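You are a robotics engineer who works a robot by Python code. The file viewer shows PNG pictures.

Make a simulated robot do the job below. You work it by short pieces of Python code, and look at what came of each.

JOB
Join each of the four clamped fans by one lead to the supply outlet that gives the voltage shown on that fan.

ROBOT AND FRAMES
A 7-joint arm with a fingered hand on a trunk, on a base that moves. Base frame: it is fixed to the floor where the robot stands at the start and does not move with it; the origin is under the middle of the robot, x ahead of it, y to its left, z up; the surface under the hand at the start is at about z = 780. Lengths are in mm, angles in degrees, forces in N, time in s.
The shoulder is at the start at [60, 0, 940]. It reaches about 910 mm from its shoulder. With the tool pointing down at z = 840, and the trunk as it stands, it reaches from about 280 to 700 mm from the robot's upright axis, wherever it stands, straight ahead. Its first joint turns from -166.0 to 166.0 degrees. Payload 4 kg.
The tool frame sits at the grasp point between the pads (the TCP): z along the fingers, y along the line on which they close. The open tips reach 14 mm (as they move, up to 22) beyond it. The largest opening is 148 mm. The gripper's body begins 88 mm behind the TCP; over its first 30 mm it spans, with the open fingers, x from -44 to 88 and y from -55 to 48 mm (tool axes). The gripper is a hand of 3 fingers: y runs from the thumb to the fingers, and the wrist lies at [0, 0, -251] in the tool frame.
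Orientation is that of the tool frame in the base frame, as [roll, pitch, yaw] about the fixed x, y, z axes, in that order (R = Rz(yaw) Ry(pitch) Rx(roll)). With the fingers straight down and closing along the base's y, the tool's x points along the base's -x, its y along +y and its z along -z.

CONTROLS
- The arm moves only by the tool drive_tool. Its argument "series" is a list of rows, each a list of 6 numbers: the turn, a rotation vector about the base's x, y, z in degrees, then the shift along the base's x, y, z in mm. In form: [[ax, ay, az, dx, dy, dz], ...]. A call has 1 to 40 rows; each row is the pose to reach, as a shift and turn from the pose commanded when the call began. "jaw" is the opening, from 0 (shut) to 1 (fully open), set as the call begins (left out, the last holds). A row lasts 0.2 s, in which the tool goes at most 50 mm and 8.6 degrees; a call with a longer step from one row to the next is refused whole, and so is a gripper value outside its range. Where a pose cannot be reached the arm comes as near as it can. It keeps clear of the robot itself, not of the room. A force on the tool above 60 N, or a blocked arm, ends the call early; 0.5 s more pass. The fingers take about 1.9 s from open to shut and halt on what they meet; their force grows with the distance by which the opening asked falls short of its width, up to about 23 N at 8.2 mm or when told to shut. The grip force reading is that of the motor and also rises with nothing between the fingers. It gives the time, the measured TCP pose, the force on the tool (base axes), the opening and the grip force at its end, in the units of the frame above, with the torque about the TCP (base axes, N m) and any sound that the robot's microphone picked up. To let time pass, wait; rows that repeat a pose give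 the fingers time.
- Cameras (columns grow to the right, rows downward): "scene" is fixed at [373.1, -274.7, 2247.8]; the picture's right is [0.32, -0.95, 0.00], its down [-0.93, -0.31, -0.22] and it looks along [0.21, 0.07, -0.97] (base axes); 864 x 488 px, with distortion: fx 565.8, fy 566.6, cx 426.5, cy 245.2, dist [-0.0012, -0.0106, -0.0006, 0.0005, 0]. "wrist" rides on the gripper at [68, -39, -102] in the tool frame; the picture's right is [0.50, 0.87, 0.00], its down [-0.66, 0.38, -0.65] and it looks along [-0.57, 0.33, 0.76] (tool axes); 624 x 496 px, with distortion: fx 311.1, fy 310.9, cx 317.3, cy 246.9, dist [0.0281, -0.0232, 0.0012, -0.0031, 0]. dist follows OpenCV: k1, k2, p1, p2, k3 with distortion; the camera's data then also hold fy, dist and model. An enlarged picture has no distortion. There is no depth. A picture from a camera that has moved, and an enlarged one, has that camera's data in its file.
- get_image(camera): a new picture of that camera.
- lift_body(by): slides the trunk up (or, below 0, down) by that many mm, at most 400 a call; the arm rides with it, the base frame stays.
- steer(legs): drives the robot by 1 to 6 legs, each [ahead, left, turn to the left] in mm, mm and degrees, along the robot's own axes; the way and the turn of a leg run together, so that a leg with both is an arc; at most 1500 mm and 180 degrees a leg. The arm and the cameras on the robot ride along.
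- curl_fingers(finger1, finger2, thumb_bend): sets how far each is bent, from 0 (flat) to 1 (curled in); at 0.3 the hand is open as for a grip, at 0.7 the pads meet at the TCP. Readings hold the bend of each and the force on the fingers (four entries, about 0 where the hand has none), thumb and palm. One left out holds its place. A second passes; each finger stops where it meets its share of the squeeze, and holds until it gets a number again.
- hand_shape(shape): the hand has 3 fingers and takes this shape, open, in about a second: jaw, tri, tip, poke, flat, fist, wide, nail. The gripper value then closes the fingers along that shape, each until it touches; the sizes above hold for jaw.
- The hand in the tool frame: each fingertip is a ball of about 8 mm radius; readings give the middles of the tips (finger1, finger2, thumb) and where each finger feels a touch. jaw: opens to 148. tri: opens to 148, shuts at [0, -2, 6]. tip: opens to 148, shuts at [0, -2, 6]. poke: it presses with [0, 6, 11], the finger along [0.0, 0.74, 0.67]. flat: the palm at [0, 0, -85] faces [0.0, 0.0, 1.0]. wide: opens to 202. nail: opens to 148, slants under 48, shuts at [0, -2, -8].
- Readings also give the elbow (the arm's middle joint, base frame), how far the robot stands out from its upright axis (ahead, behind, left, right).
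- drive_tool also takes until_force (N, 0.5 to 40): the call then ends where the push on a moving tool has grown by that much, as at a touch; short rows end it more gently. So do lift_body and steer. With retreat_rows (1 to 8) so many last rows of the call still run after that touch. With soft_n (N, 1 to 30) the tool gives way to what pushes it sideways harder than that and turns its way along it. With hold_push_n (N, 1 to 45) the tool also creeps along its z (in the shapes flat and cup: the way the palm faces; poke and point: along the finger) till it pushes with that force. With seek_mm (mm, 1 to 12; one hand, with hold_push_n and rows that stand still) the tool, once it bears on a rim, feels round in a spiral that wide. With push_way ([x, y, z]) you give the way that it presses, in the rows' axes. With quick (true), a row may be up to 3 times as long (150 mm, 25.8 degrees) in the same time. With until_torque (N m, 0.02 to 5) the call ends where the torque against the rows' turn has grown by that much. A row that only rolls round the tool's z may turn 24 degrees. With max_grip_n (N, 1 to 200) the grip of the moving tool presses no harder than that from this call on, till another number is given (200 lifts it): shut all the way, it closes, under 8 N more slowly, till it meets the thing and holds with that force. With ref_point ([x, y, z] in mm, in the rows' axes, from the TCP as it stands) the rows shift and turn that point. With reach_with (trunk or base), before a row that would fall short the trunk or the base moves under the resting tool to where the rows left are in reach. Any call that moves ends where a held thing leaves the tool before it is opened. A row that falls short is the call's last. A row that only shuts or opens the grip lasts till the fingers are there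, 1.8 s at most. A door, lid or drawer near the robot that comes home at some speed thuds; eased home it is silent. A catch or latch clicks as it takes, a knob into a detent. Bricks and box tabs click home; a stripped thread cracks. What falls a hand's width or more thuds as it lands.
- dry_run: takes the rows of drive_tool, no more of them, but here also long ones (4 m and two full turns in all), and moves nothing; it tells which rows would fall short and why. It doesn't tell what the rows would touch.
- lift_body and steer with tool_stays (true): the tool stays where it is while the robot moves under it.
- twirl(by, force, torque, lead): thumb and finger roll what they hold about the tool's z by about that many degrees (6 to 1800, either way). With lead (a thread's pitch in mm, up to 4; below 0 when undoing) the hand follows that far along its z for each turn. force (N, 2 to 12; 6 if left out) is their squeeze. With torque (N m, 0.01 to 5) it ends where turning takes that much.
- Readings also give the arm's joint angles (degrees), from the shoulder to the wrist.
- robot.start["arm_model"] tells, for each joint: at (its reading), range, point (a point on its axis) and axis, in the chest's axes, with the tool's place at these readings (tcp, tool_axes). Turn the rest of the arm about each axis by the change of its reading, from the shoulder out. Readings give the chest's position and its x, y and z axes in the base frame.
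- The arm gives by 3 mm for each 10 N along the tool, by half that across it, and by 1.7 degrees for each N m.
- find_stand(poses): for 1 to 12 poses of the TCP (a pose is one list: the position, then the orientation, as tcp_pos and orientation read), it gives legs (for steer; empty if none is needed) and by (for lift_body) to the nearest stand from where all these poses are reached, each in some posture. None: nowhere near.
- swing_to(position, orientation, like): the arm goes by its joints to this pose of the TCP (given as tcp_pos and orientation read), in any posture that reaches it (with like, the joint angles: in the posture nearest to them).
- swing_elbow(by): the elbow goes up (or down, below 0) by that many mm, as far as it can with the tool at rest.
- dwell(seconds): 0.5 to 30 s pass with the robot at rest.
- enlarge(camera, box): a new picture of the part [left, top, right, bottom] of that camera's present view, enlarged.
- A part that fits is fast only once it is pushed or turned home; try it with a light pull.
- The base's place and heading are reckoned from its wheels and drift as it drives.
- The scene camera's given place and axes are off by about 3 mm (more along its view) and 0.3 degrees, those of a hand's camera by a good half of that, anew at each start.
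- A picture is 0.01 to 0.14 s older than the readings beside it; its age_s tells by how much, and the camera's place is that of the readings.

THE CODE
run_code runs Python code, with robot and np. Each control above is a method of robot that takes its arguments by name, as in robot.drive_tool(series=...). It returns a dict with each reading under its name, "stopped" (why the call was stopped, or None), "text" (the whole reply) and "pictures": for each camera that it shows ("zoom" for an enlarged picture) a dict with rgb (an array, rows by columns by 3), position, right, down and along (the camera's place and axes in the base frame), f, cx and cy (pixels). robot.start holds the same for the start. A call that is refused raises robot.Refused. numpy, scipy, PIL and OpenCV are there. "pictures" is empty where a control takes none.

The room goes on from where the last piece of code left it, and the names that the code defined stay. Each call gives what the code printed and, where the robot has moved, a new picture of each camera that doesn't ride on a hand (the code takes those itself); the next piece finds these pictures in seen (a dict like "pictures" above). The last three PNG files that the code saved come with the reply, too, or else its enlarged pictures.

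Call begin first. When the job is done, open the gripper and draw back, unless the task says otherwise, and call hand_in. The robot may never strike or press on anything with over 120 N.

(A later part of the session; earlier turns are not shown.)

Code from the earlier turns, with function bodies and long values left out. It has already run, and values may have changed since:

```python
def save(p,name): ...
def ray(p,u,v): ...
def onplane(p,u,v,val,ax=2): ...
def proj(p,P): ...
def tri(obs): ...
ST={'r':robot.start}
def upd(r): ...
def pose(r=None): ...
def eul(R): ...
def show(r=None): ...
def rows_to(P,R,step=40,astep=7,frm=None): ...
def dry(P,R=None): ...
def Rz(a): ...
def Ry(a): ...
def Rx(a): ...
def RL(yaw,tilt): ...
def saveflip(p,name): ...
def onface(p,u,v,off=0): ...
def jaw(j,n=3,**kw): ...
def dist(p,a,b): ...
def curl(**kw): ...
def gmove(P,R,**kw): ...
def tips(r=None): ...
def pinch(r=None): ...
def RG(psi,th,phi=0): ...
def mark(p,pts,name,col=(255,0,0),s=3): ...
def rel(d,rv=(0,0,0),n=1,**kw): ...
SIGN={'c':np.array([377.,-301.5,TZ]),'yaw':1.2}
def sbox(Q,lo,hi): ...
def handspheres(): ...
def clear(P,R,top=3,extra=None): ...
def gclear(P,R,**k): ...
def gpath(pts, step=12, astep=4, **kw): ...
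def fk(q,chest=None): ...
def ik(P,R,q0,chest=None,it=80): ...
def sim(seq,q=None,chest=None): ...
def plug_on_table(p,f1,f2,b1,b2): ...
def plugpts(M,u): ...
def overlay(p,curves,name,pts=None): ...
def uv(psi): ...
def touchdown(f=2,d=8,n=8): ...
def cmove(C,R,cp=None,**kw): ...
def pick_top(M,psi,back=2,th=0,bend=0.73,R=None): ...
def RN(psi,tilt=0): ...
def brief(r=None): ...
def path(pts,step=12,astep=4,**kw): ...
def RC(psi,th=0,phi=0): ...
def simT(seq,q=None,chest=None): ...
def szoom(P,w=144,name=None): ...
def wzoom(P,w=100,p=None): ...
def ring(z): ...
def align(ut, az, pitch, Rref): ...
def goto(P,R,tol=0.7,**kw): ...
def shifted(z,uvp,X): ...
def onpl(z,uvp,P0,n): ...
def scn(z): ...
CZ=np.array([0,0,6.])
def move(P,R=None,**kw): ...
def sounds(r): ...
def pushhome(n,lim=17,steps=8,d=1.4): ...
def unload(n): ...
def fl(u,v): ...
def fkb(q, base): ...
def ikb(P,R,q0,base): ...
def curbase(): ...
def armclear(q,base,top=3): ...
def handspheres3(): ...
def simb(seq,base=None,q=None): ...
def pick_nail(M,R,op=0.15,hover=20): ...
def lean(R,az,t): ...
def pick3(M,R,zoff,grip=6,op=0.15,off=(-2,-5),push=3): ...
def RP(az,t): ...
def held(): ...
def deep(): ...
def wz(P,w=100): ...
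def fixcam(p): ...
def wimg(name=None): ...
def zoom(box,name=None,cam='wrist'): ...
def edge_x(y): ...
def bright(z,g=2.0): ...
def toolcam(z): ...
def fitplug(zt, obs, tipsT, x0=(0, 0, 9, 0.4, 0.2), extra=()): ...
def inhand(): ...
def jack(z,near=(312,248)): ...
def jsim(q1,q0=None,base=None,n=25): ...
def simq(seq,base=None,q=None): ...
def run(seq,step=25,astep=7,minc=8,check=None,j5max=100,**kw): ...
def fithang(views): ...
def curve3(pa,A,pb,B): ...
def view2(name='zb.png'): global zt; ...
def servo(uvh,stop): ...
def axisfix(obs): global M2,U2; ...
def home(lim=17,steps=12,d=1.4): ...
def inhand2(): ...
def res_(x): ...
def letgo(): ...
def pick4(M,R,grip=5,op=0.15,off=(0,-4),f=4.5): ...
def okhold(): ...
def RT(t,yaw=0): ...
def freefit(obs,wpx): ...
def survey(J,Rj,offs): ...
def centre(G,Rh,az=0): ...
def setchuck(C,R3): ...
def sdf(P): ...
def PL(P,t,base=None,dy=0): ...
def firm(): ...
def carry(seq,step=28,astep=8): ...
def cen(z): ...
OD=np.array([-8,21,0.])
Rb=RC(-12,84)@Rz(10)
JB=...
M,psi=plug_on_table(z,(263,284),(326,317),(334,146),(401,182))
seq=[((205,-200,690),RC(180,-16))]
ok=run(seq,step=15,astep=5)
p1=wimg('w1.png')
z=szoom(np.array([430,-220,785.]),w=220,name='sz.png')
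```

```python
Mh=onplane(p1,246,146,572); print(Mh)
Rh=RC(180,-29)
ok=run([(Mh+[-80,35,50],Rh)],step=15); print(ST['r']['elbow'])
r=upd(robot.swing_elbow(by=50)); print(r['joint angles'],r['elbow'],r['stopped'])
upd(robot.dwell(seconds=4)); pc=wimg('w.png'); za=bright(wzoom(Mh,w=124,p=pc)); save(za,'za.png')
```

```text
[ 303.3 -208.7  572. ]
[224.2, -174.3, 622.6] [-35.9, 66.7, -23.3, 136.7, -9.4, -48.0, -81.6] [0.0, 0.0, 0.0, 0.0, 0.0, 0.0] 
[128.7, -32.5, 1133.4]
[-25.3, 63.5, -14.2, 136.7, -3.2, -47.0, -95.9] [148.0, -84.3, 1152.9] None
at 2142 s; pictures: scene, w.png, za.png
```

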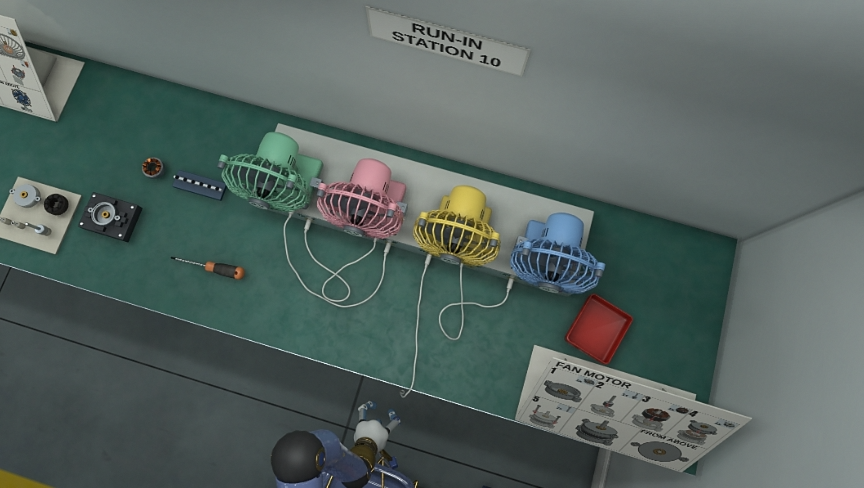

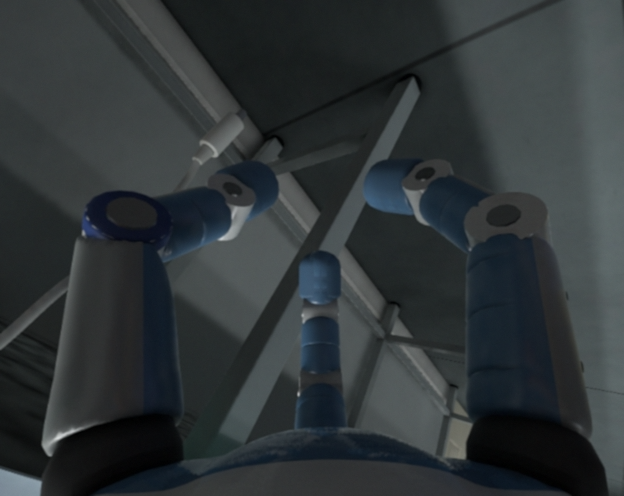

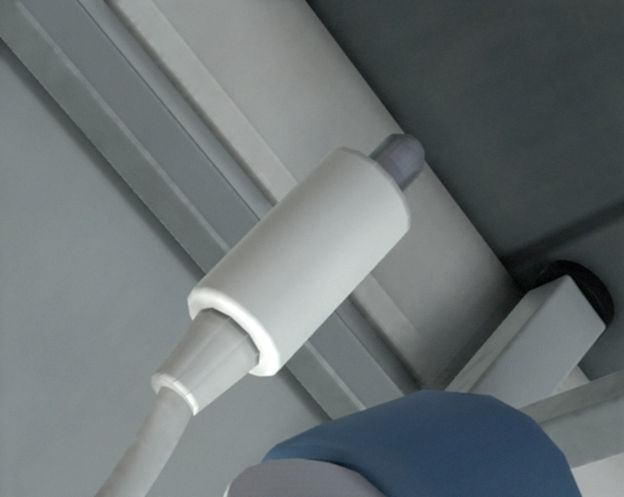

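```python
Mh,res=tri([(p1,246,146),(pc,223,134)]); print(Mh,res)
run([(Mh+[-45,-15,5],Rh)],step=14); upd(robot.dwell(seconds=1.0)); pb=wimg('w.png'); zb=bright(wzoom(Mh,w=124,p=pb)); save(zb,'zb.png')
```

```text
[ 301.4 -208.9  574.5] [0.5, 0.5]
[256.9, -222.9, 578.5] [-16.9, 71.4, -16.6, 126.4, -11.7, -46.5, -94.9] [0.0, 0.0, 0.0, 0.0, 0.1, 0.0]
at 2145 s; pictures: scene, w.png, zb.png
```

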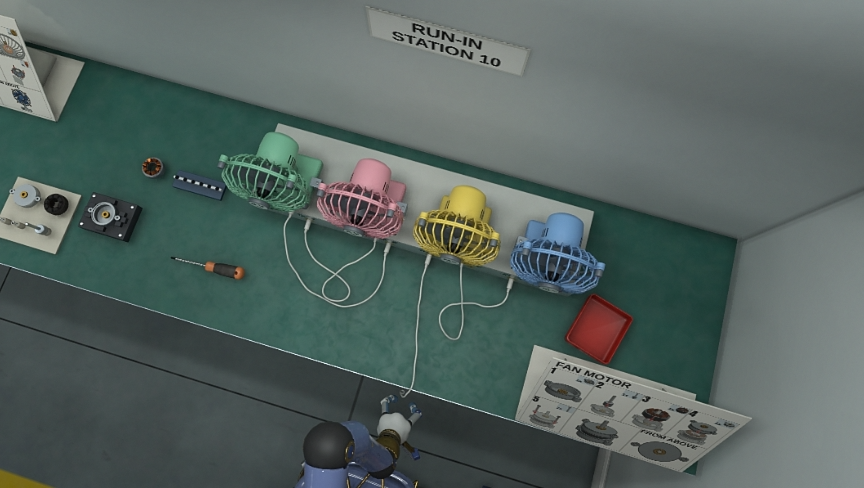

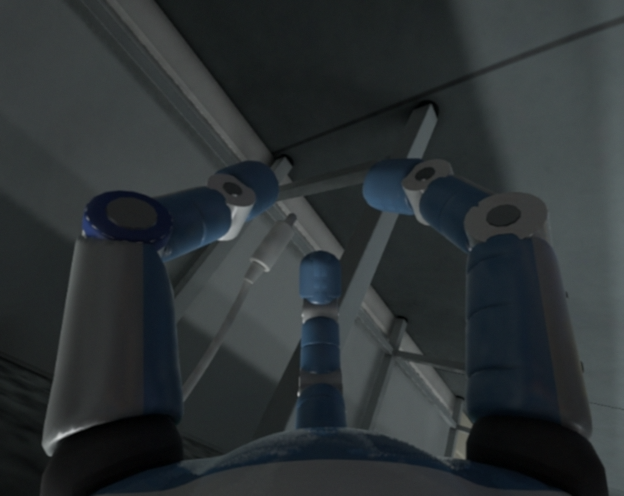

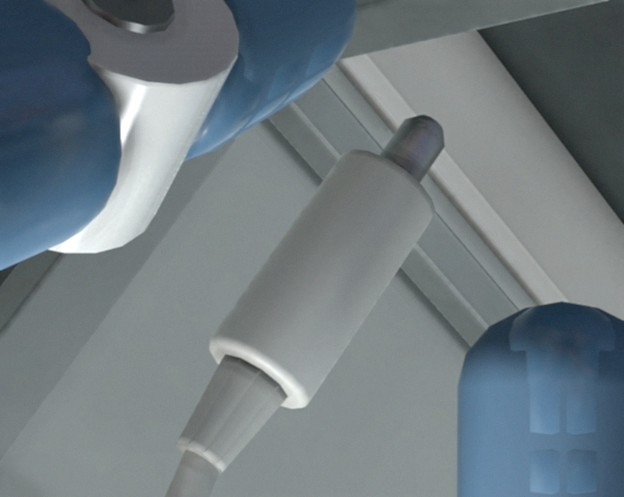

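```python
Mh,Uh=fithang([(za,[(-12.7,233,333),(-23,176,394),(19.5,402,154)]),(zb,[(-12.7,258,374),(-23,201,456),(19.5,420,136)])])
Rh=RC(180,-29); G=Mh-Uh*3.5
print(clear(G-Rh@CZ,Rh))
centre(G,Rh); wimg('w.png')
```

```text
M [ 295.6 -209.6  579.1] u [-0.1, -0.04, -0.99] cost 1.6
[(44, 'table', 'body'), (251, 'sign', 'cam'), (304, 'rack', 'cam')]
chuck err [-0.3  0.3  0.5] [-17.7, 69.1, -16.2, 121.6, -12.4, -39.3, -93.4]
at 2150 s; pictures: scene, zb.png, w.png
```

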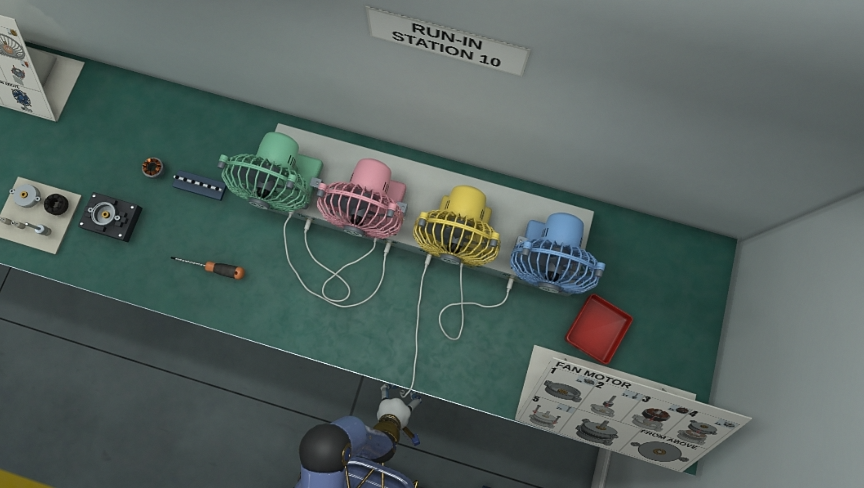

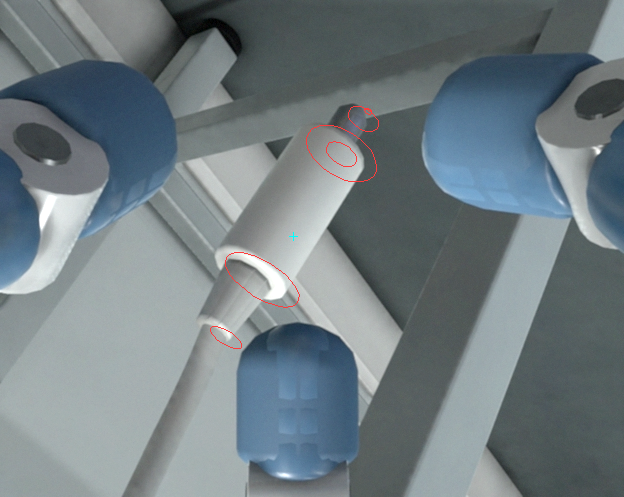

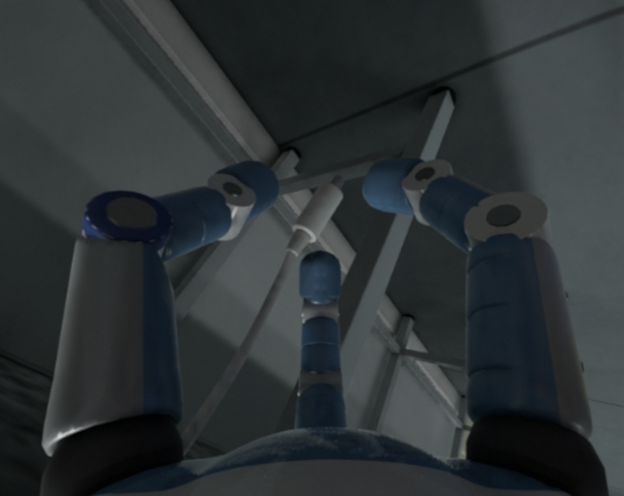

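```python
p_,R_=pose(); rel(R_@np.array([-1.2,-0.8,1.0]),n=1); upd(robot.dwell(seconds=0.5))
jaw(0.15,2); r=jaw(0.04,4,max_grip_n=7); brief()
zt=inhand(); save(zt,'za.png')
seq=[((245,-210,620),RC(180,-24)),((224,-210,700),RC(180,-17)),((222,-210,790),RC(180,-10)),((250,-212,940),RC(180,0)),((290,-215,960),RC(90,0)),((340,-215,955),RC(-1,10)),((460,-225,915),RC(-3,55)),((500,-260,900),RC(-8,76)),((535,-400,890),RC(-16,84)@Rz(10)),(JB+[-115,28,5],Rb)]
print('\n'.join(simq(seq)[4]))
```

```text
[293.8, -209.9, 586.4] F [-0.2, -0.6, 0.0] w 11.8 tips [[9.7, 6.6, 5.0], [-11.0, 5.5, 4.2], [-0.1, -12.0, 4.9]] ff [3.8, 5.8, 0.0, 0.1, 5.6, 0.0] touch [[4.6, 3.3, 7.3], [-7.0, 3.3, 4.4], [-1.0, -7.0, 3.6]] 
[ 245. -210.  620.] q [-17.8  61.4 -16.2 131.2 -15.7 -36.6 -93.2] err 0.0 (51, 'table', 'body') (120, 'table', 'fore')
[ 224. -210.  700.] q [-13.2  42.2 -13.2 137.5 -26.  -17.7 -90. ] err 0.0 (64, 'table', 'f150') (154, 'table', 'fore')
[ 222. -210.  790.] q [ 14.4  24.9  16.5 134.9 -31.7  12.9 -90.3] err 0.0 (65, 'table', 'f150') (202, 'table', 'fore')
[ 250. -212.  940.] q [  31.1   15.4   36.   113.5  -11.    54.4 -110.3] err 0.0 (78, 'table', 'f150') (207, 'rack', 'chest')
[ 290. -215.  960.] q [ 16.9  18.3  20.3 103.1  -7.2  59.9 -24.6] err 0.0 (168, 'table', 'f150') (207, 'rack', 'chest')
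[ 340. -215.  955.] q [  3.3  19.    4.1 102.5  -1.9  48.6  61.8] err 0.0 (174, 'table', 'f150') (207, 'rack', 'chest')
[ 460. -225.  915.] q [ -8.9  28.8 -10.6 119.   -3.6 -22.4  68.5] err 0.0 (121, 'table', 'f150') (207, 'rack', 'chest')
[ 500. -260.  900.] q [ -9.7  44.3 -13.6 116.8   5.7 -55.4  67.7] err 0.0 (94, 'table', 'f150') (151, 'table', 'fore')
[ 535. -400.  890.] q [  4.1  55.4 -13.7 102.7   2.4 -60.8  80.4] err 0.0 (71, 'table', 'f150') (100, 'table', 'fore')
[ 571.5 -450.6  876.2] q [ 11.1  62.3 -14.4  88.6  -9.4 -56.   87.4] err 0.0 (42, 'sign', 'body') (76, 'sign', 'fore')
at 2154 s; pictures: scene, za.png
```

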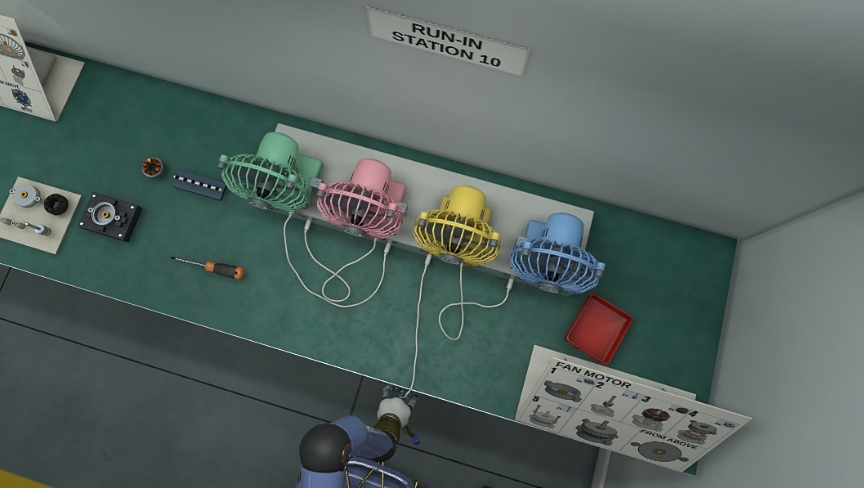

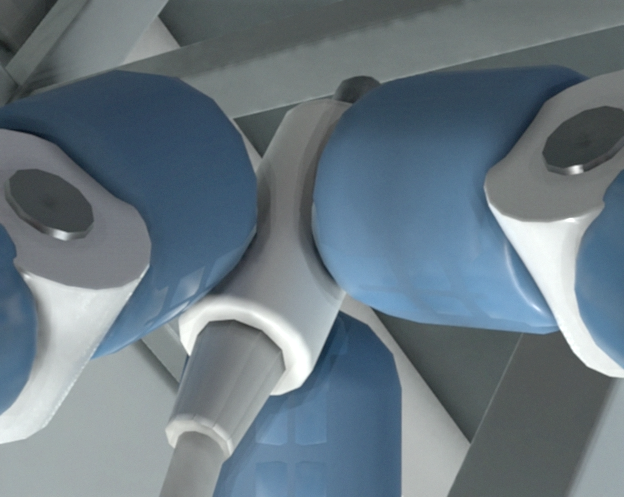

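```python
ok=run(seq[:8],step=26,astep=8,check=held)
zt=inhand(); save(zt,'za.png')
if ok: ok=run(seq[8:],step=18,astep=6,check=held)
upd(robot.dwell(seconds=0.5)); brief()
zt=inhand(); save(zt,'zb.png'); w1=wimg('w.png')
```

```text
[245.5, -209.7, 620.5] [-17.0, 61.1, -15.7, 131.4, -15.8, -36.9, -94.0] [3.6, 5.5, 0.0, 0.0, 5.7, 0.0] [[4.2, 3.2, 6.9], [-7.4, 3.1, 4.0], [-0.8, -6.7, 5.1]]
[224.6, -209.7, 701.2] [-13.2, 41.7, -13.3, 137.7, -25.7, -17.4, -90.3] [3.5, 5.6, 0.1, 0.0, 6.3, 0.0] [[4.7, 3.3, 7.6], [-7.7, 1.8, 3.6], [-1.0, -7.4, 4.6]]
[223.0, -208.6, 789.5] [15.1, 25.0, 17.2, 134.5, -30.7, 13.6, -91.3] [3.3, 5.2, 0.0, 0.1, 6.3, 0.1] [[4.2, 1.3, 7.0], [-6.9, 2.5, 4.1], [-0.5, -7.2, 3.6]]
[247.9, -213.4, 939.9] [31.2, 14.4, 35.2, 114.0, -10.0, 54.3, -111.5] [3.2, 5.4, 0.0, 0.0, 5.7, 0.0] [[5.1, 2.6, 6.3], [-6.9, 2.9, 4.6], [-0.9, -7.2, 3.7]]
[288.9, -215.6, 959.6] [16.0, 18.2, 18.9, 102.9, -6.6, 60.2, -25.6] [3.1, 6.4, 0.1, 0.0, 6.4, 0.0] [[5.3, 2.6, 7.0], [-6.3, 2.4, 4.1], [-0.7, -6.0, 4.6]]
[342.3, -214.1, 954.6] [1.6, 19.0, 1.9, 102.1, -1.0, 48.8, 61.0] [3.4, 6.3, 0.0, 0.1, 6.2, 0.0] [[4.7, 2.4, 6.6], [-5.2, 3.4, 4.4], [-1.0, -6.0, 4.3]]
[457.9, -226.0, 916.4] [-5.4, 28.1, -6.8, 119.1, -1.4, -21.9, 64.6] [3.2, 6.2, 0.1, 0.0, 5.9, 0.0] [[5.5, 3.3, 5.2], [-6.4, 2.3, 4.1], [-0.8, -5.9, 4.2]]
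[500.1, -259.4, 899.1] [-6.7, 44.0, -10.1, 116.6, 5.8, -55.5, 65.3] [3.2, 6.0, 0.0, 0.0, 5.5, 0.1] [[5.5, 2.6, 6.1], [-6.3, 2.9, 4.1], [-1.7, -6.8, 3.2]]
[535.8, -399.5, 889.3] [6.9, 55.1, -10.5, 102.5, 1.6, -61.0, 78.1] [3.1, 6.2, 0.1, 0.0, 4.7, 0.1] [[5.3, 3.9, 6.0], [-5.8, 3.8, 4.5], [-0.4, -5.9, 3.9]]
[569.7, -452.6, 875.2] [13.8, 61.6, -10.9, 88.9, -9.8, -55.7, 84.3] [3.0, 5.9, 0.0, 0.0, 4.6, 0.0] [[5.5, 3.1, 5.7], [-6.2, 3.2, 4.5], [-0.6, -5.8, 3.9]]
[569.6, -452.6, 875.1] F [-1.0, -0.8, 0.0] w 12.1 tips [[10.2, 5.8, 5.0], [-11.0, 5.5, 4.2], [-0.2, -11.0, 5.2]] ff [3.0, 6.1, 0.0, 0.0, 4.6, 0.0] touch [[4.7, 2.2, 6.0], [-5.1, 2.8, 3.8], [-1.0, -5.8, 3.6]]
at 2172 s; pictures: scene, za.png, zb.png, w.png
```

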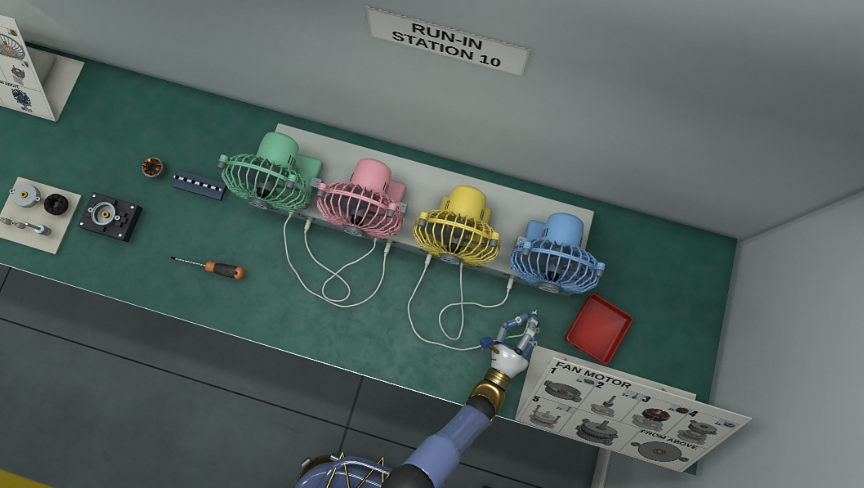

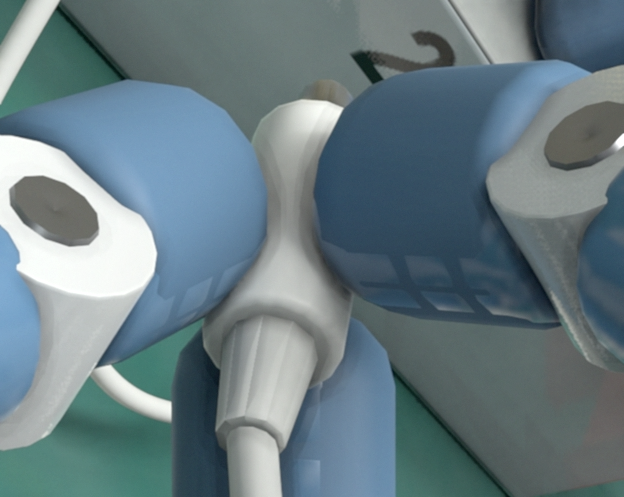

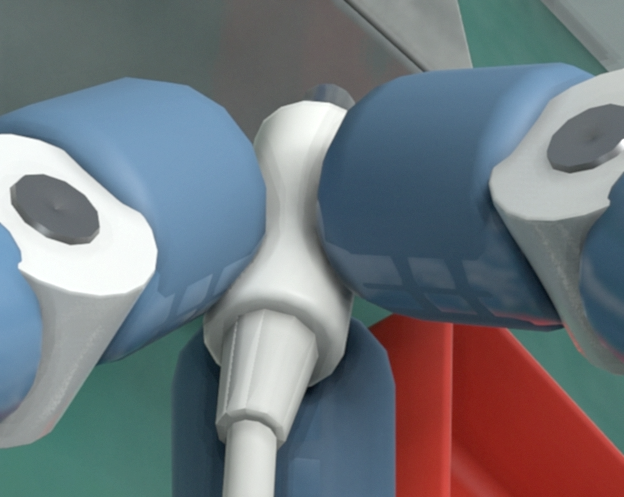

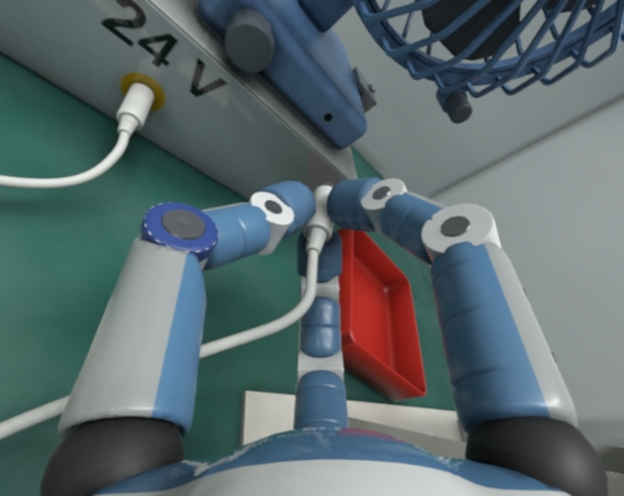

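```python
MT,UT=fitplug(zt,[(-12.7,276,339),(-23,251,427),(19.5,327,106)],ST['r']['fingertips']); TP=MT+UT*22.3
print('plate corner',onplane(w1,245,391,784.5),'model',SIGN['c']+Rz(1.2)@[191,212,0]+OD)
OD=np.array([-2,21,0.]); NB=uv(2.0)
Hh=JB+NB*2.5
for yaw in (-12,-9,-6,-3,0):
    for th,roll in ((82,10),(80,0),(82,20)):
        R=RC(yaw,th)@Rz(roll); T=Hh+NB*9.5-R@TP; q,e=ikb(T,R,ST['r']['joint angles'],curbase()); u=R@UT
        print(yaw,th,roll,'plug az %.1f down %.1f'%(np.degrees(np.arctan2(u[1],u[0])),-np.degrees(np.arcsin(u[2]))),clear(T,R,4),armclear(q,curbase(),1))
```

```text
M [ 1.2  1.3 12.4] u [0.19, 0.08, 0.98] tilt 12.1 az 22.2 cost 0.7 tip [ 5.5  3.  34.2]
plate corner [ 525.8 -492.1  784.5] model [ 514.5 -494.   780.5]
-12 82 10 plug az -12.5 down -4.1 [(3, 'cage', 'f30'), (6, 'fanbase', 'f270'), (6, 'supply', 'f270'), (39, 'sign', 'wrist')] [(42, 'sign', 'fore')]
-12 80 0 plug az -10.4 down -2.0 [(-2, 'cage', 'f30'), (4, 'supply', 'f270'), (7, 'fanbase', 'f30'), (37, 'sign', 'wrist')] [(40, 'sign', 'fore')]
-12 82 20 plug az -14.6 down -3.9 [(5, 'fanbase', 'f270'), (7, 'cage', 'f30'), (7, 'supply', 'f150'), (40, 'sign', 'wrist')] [(43, 'sign', 'fore')]
-9 82 10 plug az -9.5 down -4.1 [(4, 'cage', 'f30'), (6, 'supply', 'f270'), (8, 'fanbase', 'f270'), (24, 'sign', 'wrist')] [(27, 'sign', 'fore')]
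-9 80 0 plug az -7.4 down -2.0 [(-1, 'cage', 'f30'), (5, 'supply', 'f270'), (7, 'fanbase', 'f30'), (22, 'sign', 'wrist')] [(25, 'sign', 'fore')]
-9 82 20 plug az -11.6 down -3.9 [(7, 'fanbase', 'f270'), (7, 'supply', 'f150'), (8, 'cage', 'f30'), (25, 'sign', 'wrist')] [(28, 'sign', 'fore')]
-6 82 10 plug az -6.5 down -4.1 [(5, 'cage', 'f30'), (7, 'supply', 'f270'), (9, 'fanbase', 'f30'), (9, 'sign', 'wrist')] [(12, 'sign', 'fore')]
-6 80 0 plug az -4.4 down -2.0 [(0, 'cage', 'f30'), (6, 'supply', 'f270'), (8, 'fanbase', 'f30'), (8, 'sign', 'wrist')] [(11, 'sign', 'fore')]
-6 82 20 plug az -8.6 down -3.9 [(7, 'supply', 'f150'), (9, 'cage', 'f30'), (9, 'fanbase', 'f270'), (10, 'sign', 'wrist')] [(13, 'sign', 'fore')]
-3 82 10 plug az -3.5 down -4.1 [(-5, 'sign', 'wrist'), (6, 'cage', 'f30'), (7, 'supply', 'f150'), (9, 'fanbase', 'f30')] [(-2, 'sign', 'fore')]
-3 80 0 plug az -1.4 down -2.0 [(-7, 'sign', 'wrist'), (0, 'cage', 'f30'), (7, 'supply', 'f270'), (8, 'fanbase', 'f30')] [(-4, 'sign', 'fore')]
-3 82 20 plug az -5.6 down -3.9 [(-4, 'sign', 'wrist'), (6, 'supply', 'f150'), (9, 'cage', 'f30'), (9, 'fanbase', 'f30')] [(-1, 'sign', 'fore')]
0 82 10 plug az -0.5 down -4.1 [(-20, 'sign', 'wrist'), (6, 'cage', 'f30'), (6, 'supply', 'f150'), (9, 'fanbase', 'f30')] [(-17, 'sign', 'fore')]
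0 80 0 plug az 1.6 down -2.0 [(-22, 'sign', 'wrist'), (1, 'cage', 'f30'), (8, 'fanbase', 'f30'), (8, 'supply', 'f270')] [(-19, 'sign', 'fore')]
0 82 20 plug az -2.6 down -3.9 [(-19, 'sign', 'wrist'), (6, 'supply', 'f150'), (9, 'fanbase', 'f30'), (10, 'cage', 'f30')] [(-16, 'sign', 'fore')]
at 2172 s; pictures: none, as the robot has not moved
```

```python
Ri=RC(-8,82)@Rz(11)
cmove(Hh-NB*40+[0,8,0],Ri,cp=TP,step=10,astep=3,until_force=4); brief()
cmove(Hh-NB*8,Ri,cp=TP,step=5,astep=3,until_force=3); upd(robot.dwell(seconds=0.5)); brief(); print(ST['r']['joint angles'],armclear(np.array(ST['r']['joint angles']),curbase(),2))
zt=inhand(); p_,R_=pose(); overlay(zt,plugpts(MT,UT),'zb.png',pts=[R_.T@(Hh-p_)]); print(jack(zt,(320,60)), p_+R_@TP); wimg('w.png')
zs=szoom(np.array([470,-490,900.]),w=130,name='zs.png')
```

```text
[617.0, -463.4, 871.3] F [0.2, 0.6, 0.8] w 10.8 tips [[9.8, 5.3, 5.3], [-10.1, 5.8, 4.8], [0.1, -12.1, 5.1]] ff [3.6, 6.5, 0.0, 0.0, 5.1, 0.1] touch [[5.4, 2.6, 5.3], [-6.4, 2.4, 5.0], [-1.2, -5.4, 4.7]] 
[645.6, -475.0, 871.4] F [-0.1, 0.1, 0.5] w 10.8 tips [[9.8, 5.3, 5.3], [-10.1, 5.8, 4.8], [0.1, -12.1, 5.1]] ff [3.6, 6.4, 0.0, 0.1, 5.1, 0.1] touch [[4.8, 3.1, 6.0], [-6.0, 2.3, 4.6], [-1.5, -5.7, 5.4]] 
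[17.6, 71.8, -9.3, 62.4, -22.4, -40.0, 96.0] [(20, 'sign', 'fore'), (88, 'table', 'fore')]
((330.0164794921875, 27.561635971069336), (48.351707458496094, 62.79341506958008), 87.35191345214844) [ 679.8 -481.   872.7]
at 2177 s; pictures: scene, zb.png, w.png, zs.png
```

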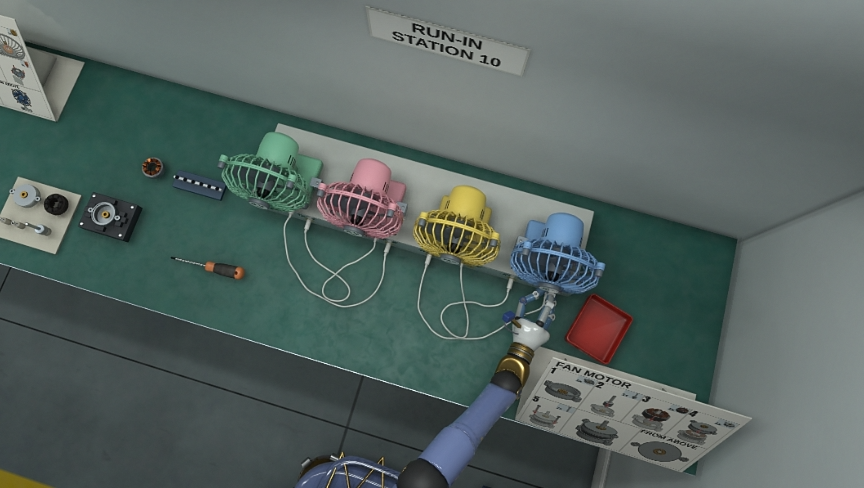

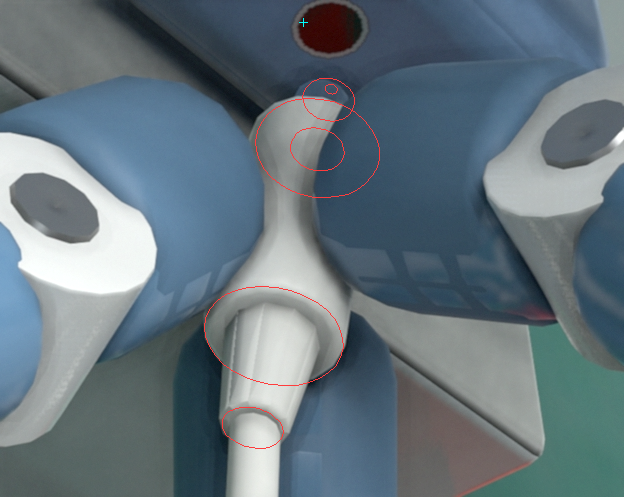

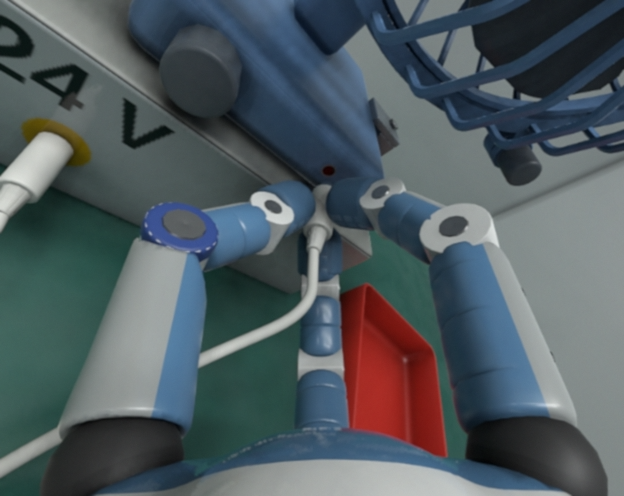

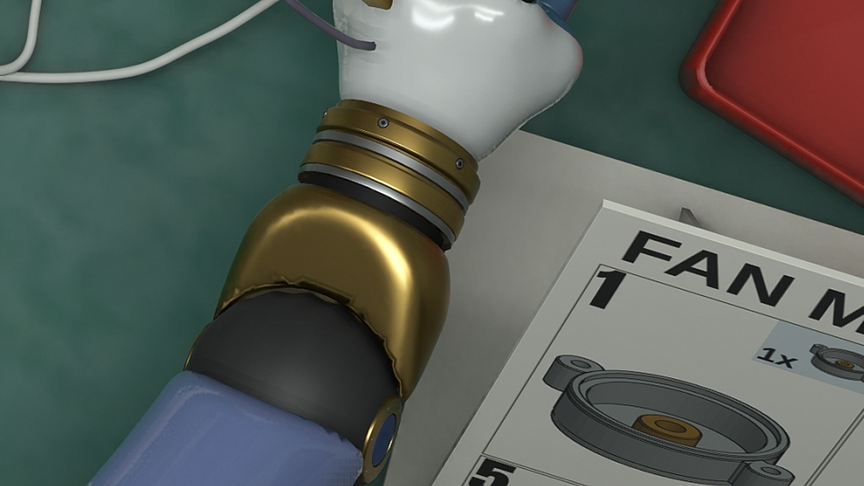

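```python
MT,UT=fitplug(zt,[(-12.7,274,334),(-23,252,419),(19.5,322,101)],ST['r']['fingertips']); TP=MT+UT*22.3
TP=onpl(zt,(324,92),TP,UT)
d=servo((330,27.5),0); lat=d-NB*(d@NB)
rel(lat+NB*(d@NB-4),n=3,until_force=3); upd(robot.dwell(seconds=0.5)); print(pose()[0]+pose()[1]@TP)
zt=inhand(); save(zt,'za.png'); e=jack(zt,(320,70)); print(e); brief()
```

```text
M [ 1.4  0.8 12.7] u [0.18, 0.07, 0.98] tilt 11.4 az 21.2 cost 3.3 tip [ 5.5  2.4 34.6]
hole-tip [8.9 0.2 1.1]
[ 686.3 -481.3  871.1]
None
[651.7, -475.3, 870.8] F [-0.5, 0.5, -0.6] w 10.8 tips [[9.8, 5.3, 5.3], [-10.1, 5.8, 4.8], [0.1, -12.1, 5.1]] ff [3.6, 6.4, 0.0, 0.0, 5.1, 0.0] touch [[5.4, 3.2, 5.9], [-5.6, 2.7, 5.8], [-0.7, -4.8, 5.3]]
at 2178 s; pictures: scene, za.png
```

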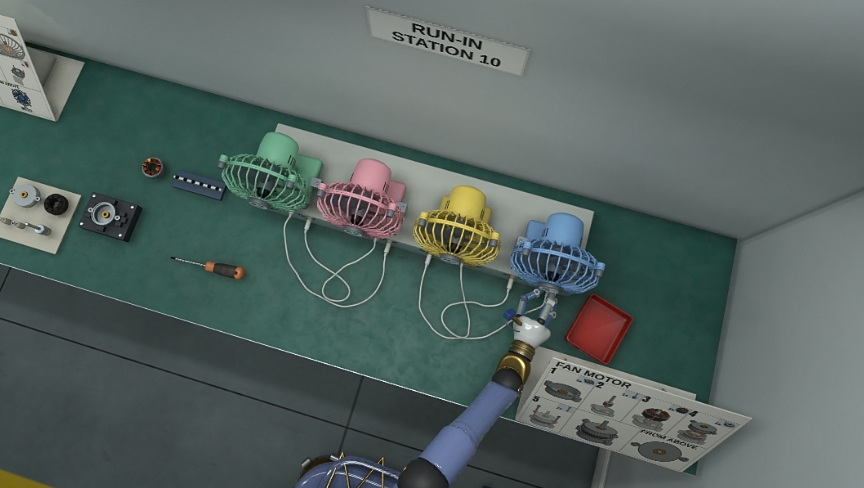

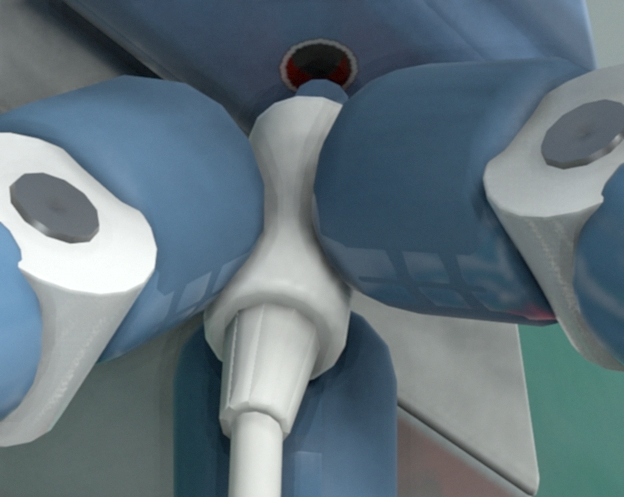

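```python
d=servo((319,68),0); lat=d-NB*(d@NB)
r=rel(lat+NB*(d@NB),n=4,until_force=3.0); upd(robot.dwell(seconds=0.5)); print(ST['r']['mean force'],pose()[0]+pose()[1]@TP,r['stopped'])
zt=inhand(); save(zt,'za.png')
if not r['stopped']:
    r=rel(NB*2.5,n=4,until_force=3.0); upd(robot.dwell(seconds=0.5)); print(ST['r']['mean force'],pose()[0]+pose()[1]@TP,r['stopped'])
    zt=inhand(); save(zt,'zb.png')
brief()
```

```text
hole-tip [2.8 0.9 0.1]
[-0.78, 0.06, 0.2] [ 687.6 -478.1  872.5] None
[-2.31, 0.79, 0.29] [ 690.8 -479.5  870.4] None
[656.2, -473.6, 870.1] F [-3.2, 0.3, -0.1] w 12.4 tips [[9.3, 5.1, 5.6], [-10.6, 6.0, 5.1], [0.1, -12.1, 5.1]] ff [5.3, 6.4, 0.0, 0.0, 5.2, 0.0] touch [[5.3, 3.5, 5.4], [-6.2, 2.8, 4.0], [-1.6, -6.6, 4.1]]
at 2181 s; pictures: scene, za.png, zb.png
```

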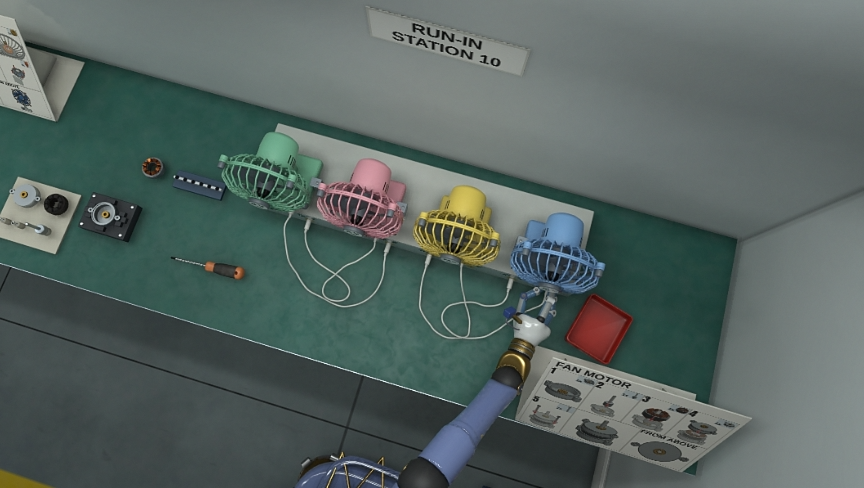

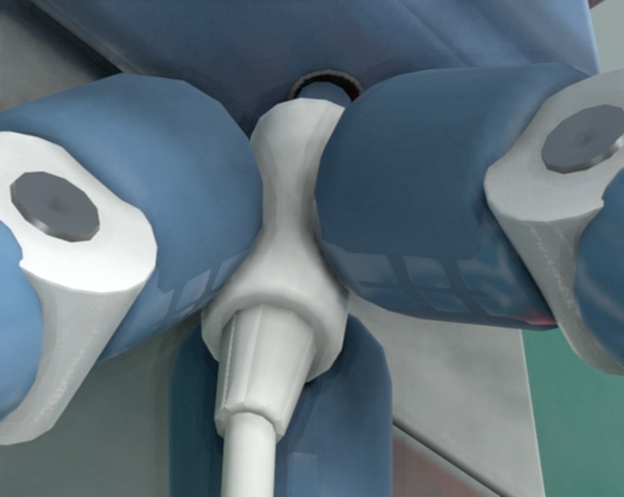

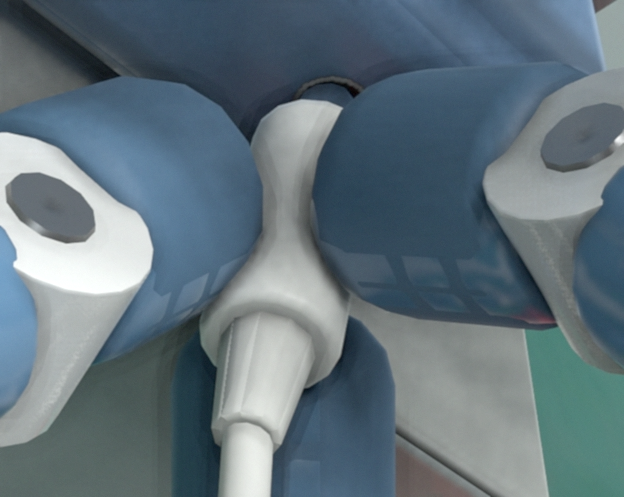

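```python
d=axisfix([(-12.7,271,343),(-23,246,431),(12.7,313,149)]); print(d)
d=d*26/22
for k in range(2):
    r=rel(d*0.55+NB*0.4,n=3,until_force=5); upd(robot.dwell(seconds=0.5)); print(ST['r']['mean force'],pose()[0],r['stopped'])
zt=inhand(); save(zt,'zb.png'); brief()
```

```text
M [ 0.9  0.9 12.3] u [0.21, 0.07, 0.98] tilt 12.7 az 19.5 cost 4.4 tip [ 5.5  2.5 34. ]
axis az -8.0 pitch down -4.6 tip [ 690.3 -478.9  871.2] hole [ 689.  -478.5  871.2]
[ 0.1 -3.8  1.8]
[-2.56, 1.06, -0.41] [ 654.9 -474.8  871.4] None
[-3.41, 2.02, -0.05] [ 657.7 -476.5  874.1] None
[657.7, -476.5, 874.1] F [-4.7, 2.5, -0.2] w 12.8 tips [[9.3, 5.1, 5.6], [-10.6, 5.7, 4.8], [0.2, -11.6, 4.0]] ff [4.3, 6.4, 0.1, 0.1, 6.7, 0.1] touch [[5.1, 3.5, 7.0], [-5.1, 2.7, 3.3], [-0.6, -7.0, 5.0]]
at 2184 s; pictures: scene, za.png, zb.png
```

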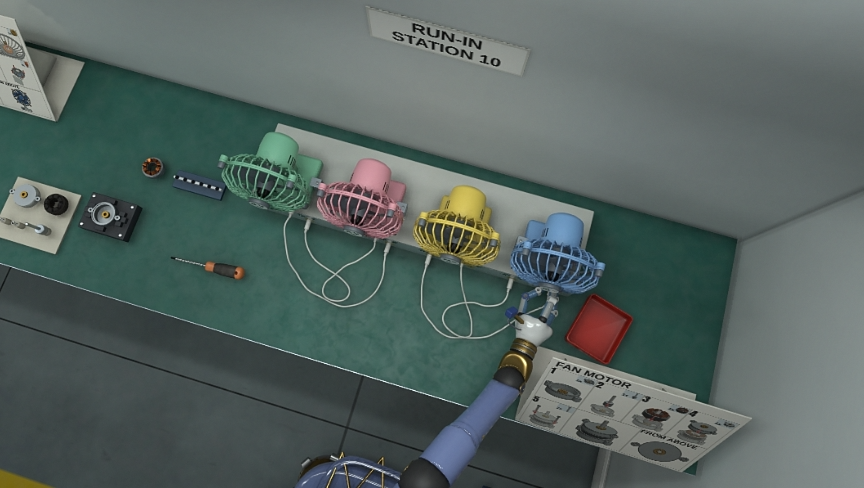

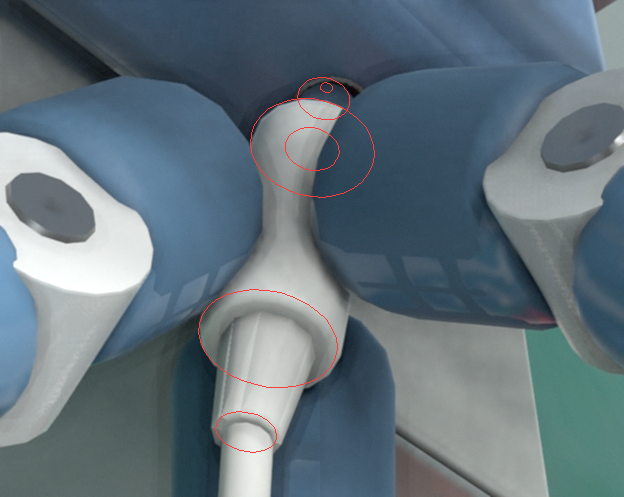

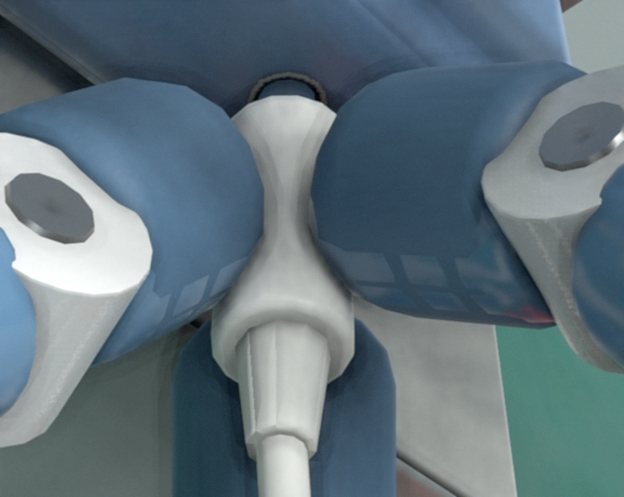

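```python
d=axisfix([(-12.7,283,349),(-23,282,442),(12.7,287,146)]); print(d)
```

```text
M [ 0.8  0.1 11.5] u [0.16, -0.07, 0.98] tilt 10.0 az -24.2 cost 4.0 tip [ 4.3 -1.5 33.5]
axis az -1.3 pitch down 0.8 tip [ 691.4 -478.5  872.9] hole [ 689.  -478.5  871.2]
[ 0.  -1.3 -0.3]
at 2184 s; pictures: za.png
```

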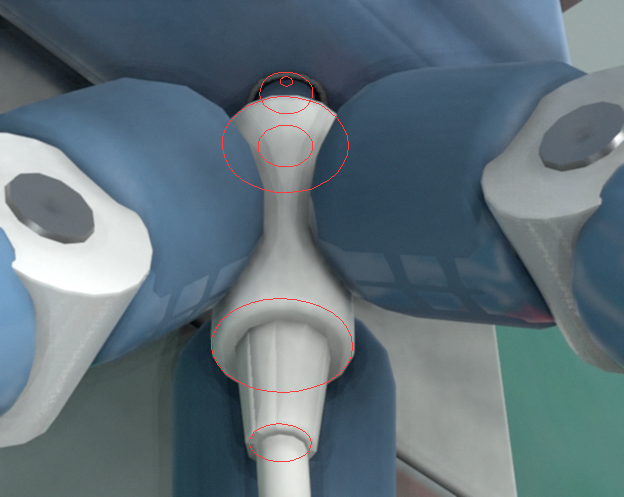

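```python
r=rel(d+NB*0.6,n=2,until_force=5); upd(robot.dwell(seconds=0.5)); print(ST['r']['mean force'],pose()[0])
jaw(0,2,max_grip_n=11); jaw(0,3,max_grip_n=15); brief()
zt=inhand(); save(zt,'za.png')
sn=home(lim=15,steps=10); print(sn); brief()
zt=inhand(); save(zt,'zb.png')
```

```text
[-4.07, 1.98, -0.51] [ 656.4 -478.1  872.6]
[656.6, -477.7, 872.5] F [-3.0, 2.3, 0.2] w 11.4 tips [[9.4, 4.6, 3.6], [-10.9, 5.3, 4.6], [-0.2, -11.3, 5.5]] ff [10.6, 12.3, 0.1, 0.0, 14.4, 0.1] touch [[5.7, 3.4, 4.2], [-5.1, 3.5, 4.3], [-1.5, -6.7, 4.8]] 
[657.4, -479.1, 872.6] [-4.72, 3.15, 0.29] [11.5, 12.9, 0.0, 0.0, 14.9, 0.1] [] None
[657.9, -479.1, 872.9] [-5.64, 2.92, -0.37] [11.4, 13.1, 0.1, 0.0, 14.5, 0.0] [] None
[661.2, -477.4, 873.2] [-8.31, 2.79, -0.04] [11.4, 13.9, 0.1, 0.0, 15.4, 0.1] [] None
[660.6, -479.3, 873.3] [-9.79, 3.44, -0.35] [11.9, 14.3, 0.0, 0.0, 15.8, 0.1] [] None
[662.6, -478.9, 872.7] [-7.92, 3.7, -0.1] [11.7, 14.3, 0.0, 0.1, 16.2, 0.0] [] None
[664.4, -479.0, 872.9] [-8.57, 3.39, -0.63] [10.8, 14.1, 0.0, 0.1, 16.4, 0.0] ['heard: snap'] None
[664.5, -479.2, 872.9] [-9.97, 3.98, -0.74] [10.7, 14.4, 0.0, 0.0, 16.9, 0.0] [] None
[665.7, -478.8, 872.6] [-13.63, 5.44, -0.78] [11.4, 14.1, 0.1, 0.0, 17.0, 0.0] [] None
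True
[665.7, -478.8, 872.6] F [-13.1, 5.5, -0.9] w 13.7 tips [[9.1, 5.5, 4.2], [-10.4, 4.0, 4.5], [0.3, -11.3, 4.3]] ff [11.4, 14.1, 0.1, 0.0, 17.0, 0.0] touch [[4.9, 1.7, 5.3], [-5.8, 2.8, 2.7], [0.0, -7.4, 5.6]]
at 2197 s; pictures: scene, za.png, zb.png
```

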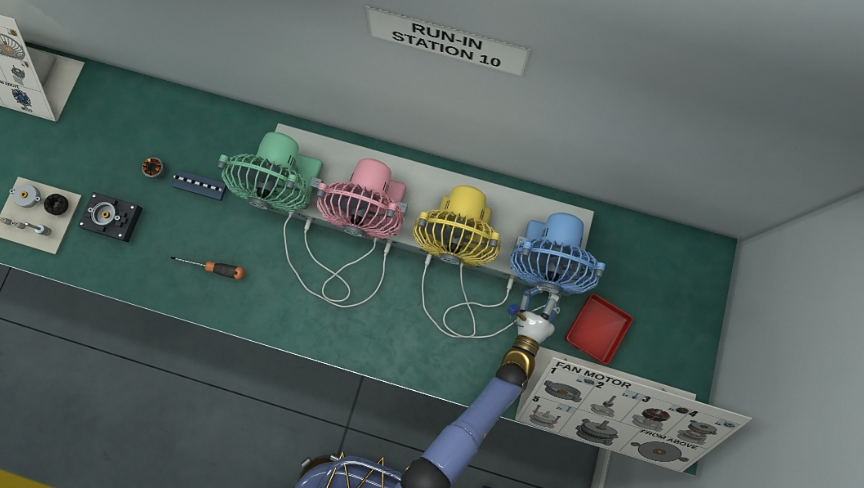

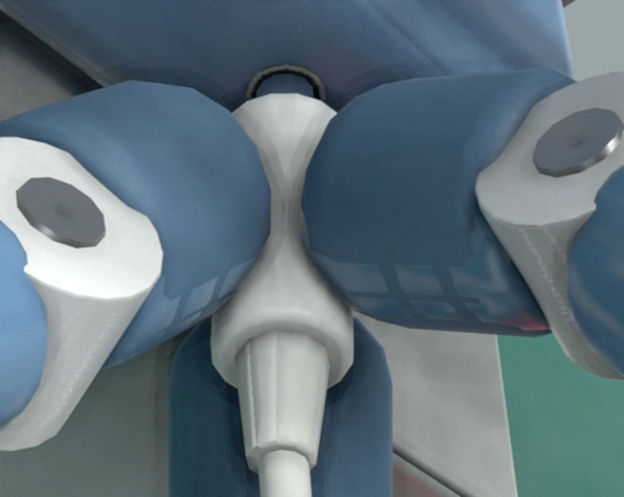

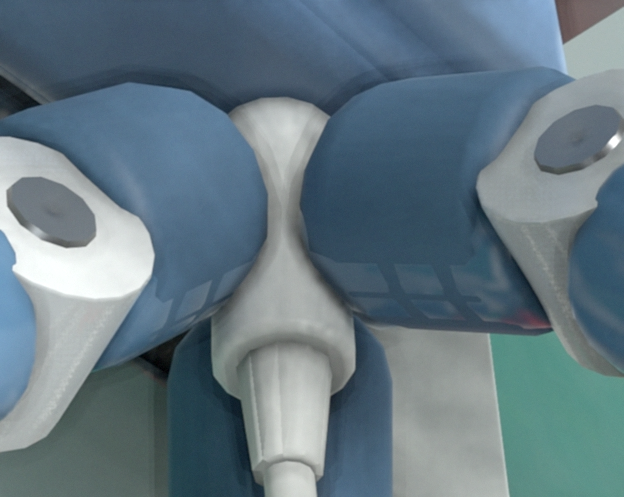

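```python
rel([0,1.0,0],n=1); upd(robot.dwell(seconds=0.5)); unload(NB)
jaw(0.12,3,max_grip_n=200); brief()
rel(-NB*16+[0,0.5,0],n=3,until_force=4); jaw(0.17,2); brief()
rel(np.array([-25,4,0.]),n=4,until_force=4); brief()
rel(np.array([-35,16,4.]),n=4,until_force=4); brief(); print(clear(*pose()))
jaw(0.3,2)
upd(robot.dwell(seconds=0.5)); w=wimg('w.png'); za=bright(wzoom(Hh-NB*12,w=104,p=w)); save(za,'za.png')
```

```text
unloaded [-1.63, 2.08, -1.59]
[665.8, -479.3, 873.6] F [0.0, 0.2, 0.4] w 16.1 tips [[11.9, 5.7, 5.0], [-13.4, 7.5, 5.3], [-0.2, -13.8, 4.9]] ff [0.0, 0.1, 0.0, 0.0, 0.4, 0.1] touch None 
[648.8, -478.5, 872.9] F [-0.2, -0.1, 0.2] w 25.6 tips [[17.3, 11.3, 4.8], [-17.6, 9.8, 5.9], [0.7, -19.4, 5.9]] ff [0.1, 0.0, 0.0, 0.0, 0.0, 0.0] touch None 
[623.6, -475.4, 873.0] F [0.2, -0.1, 0.0] w 25.6 tips [[17.3, 11.3, 4.8], [-17.6, 9.8, 5.9], [0.7, -19.4, 5.9]] ff [0.0, 0.0, 0.0, 0.1, 0.1, 0.0] touch None 
[587.7, -457.6, 876.8] F [0.1, -0.4, 1.1] w 25.7 tips [[17.3, 11.3, 4.8], [-17.6, 9.8, 5.9], [0.7, -19.4, 5.9]] ff [0.0, 0.0, 0.0, 0.0, 0.0, 0.0] touch None 
[(25, 'sign', 'wrist'), (55, 'cage', 'f30'), (58, 'table', 'f150')]
at 2209 s; pictures: scene, w.png, za.png
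```

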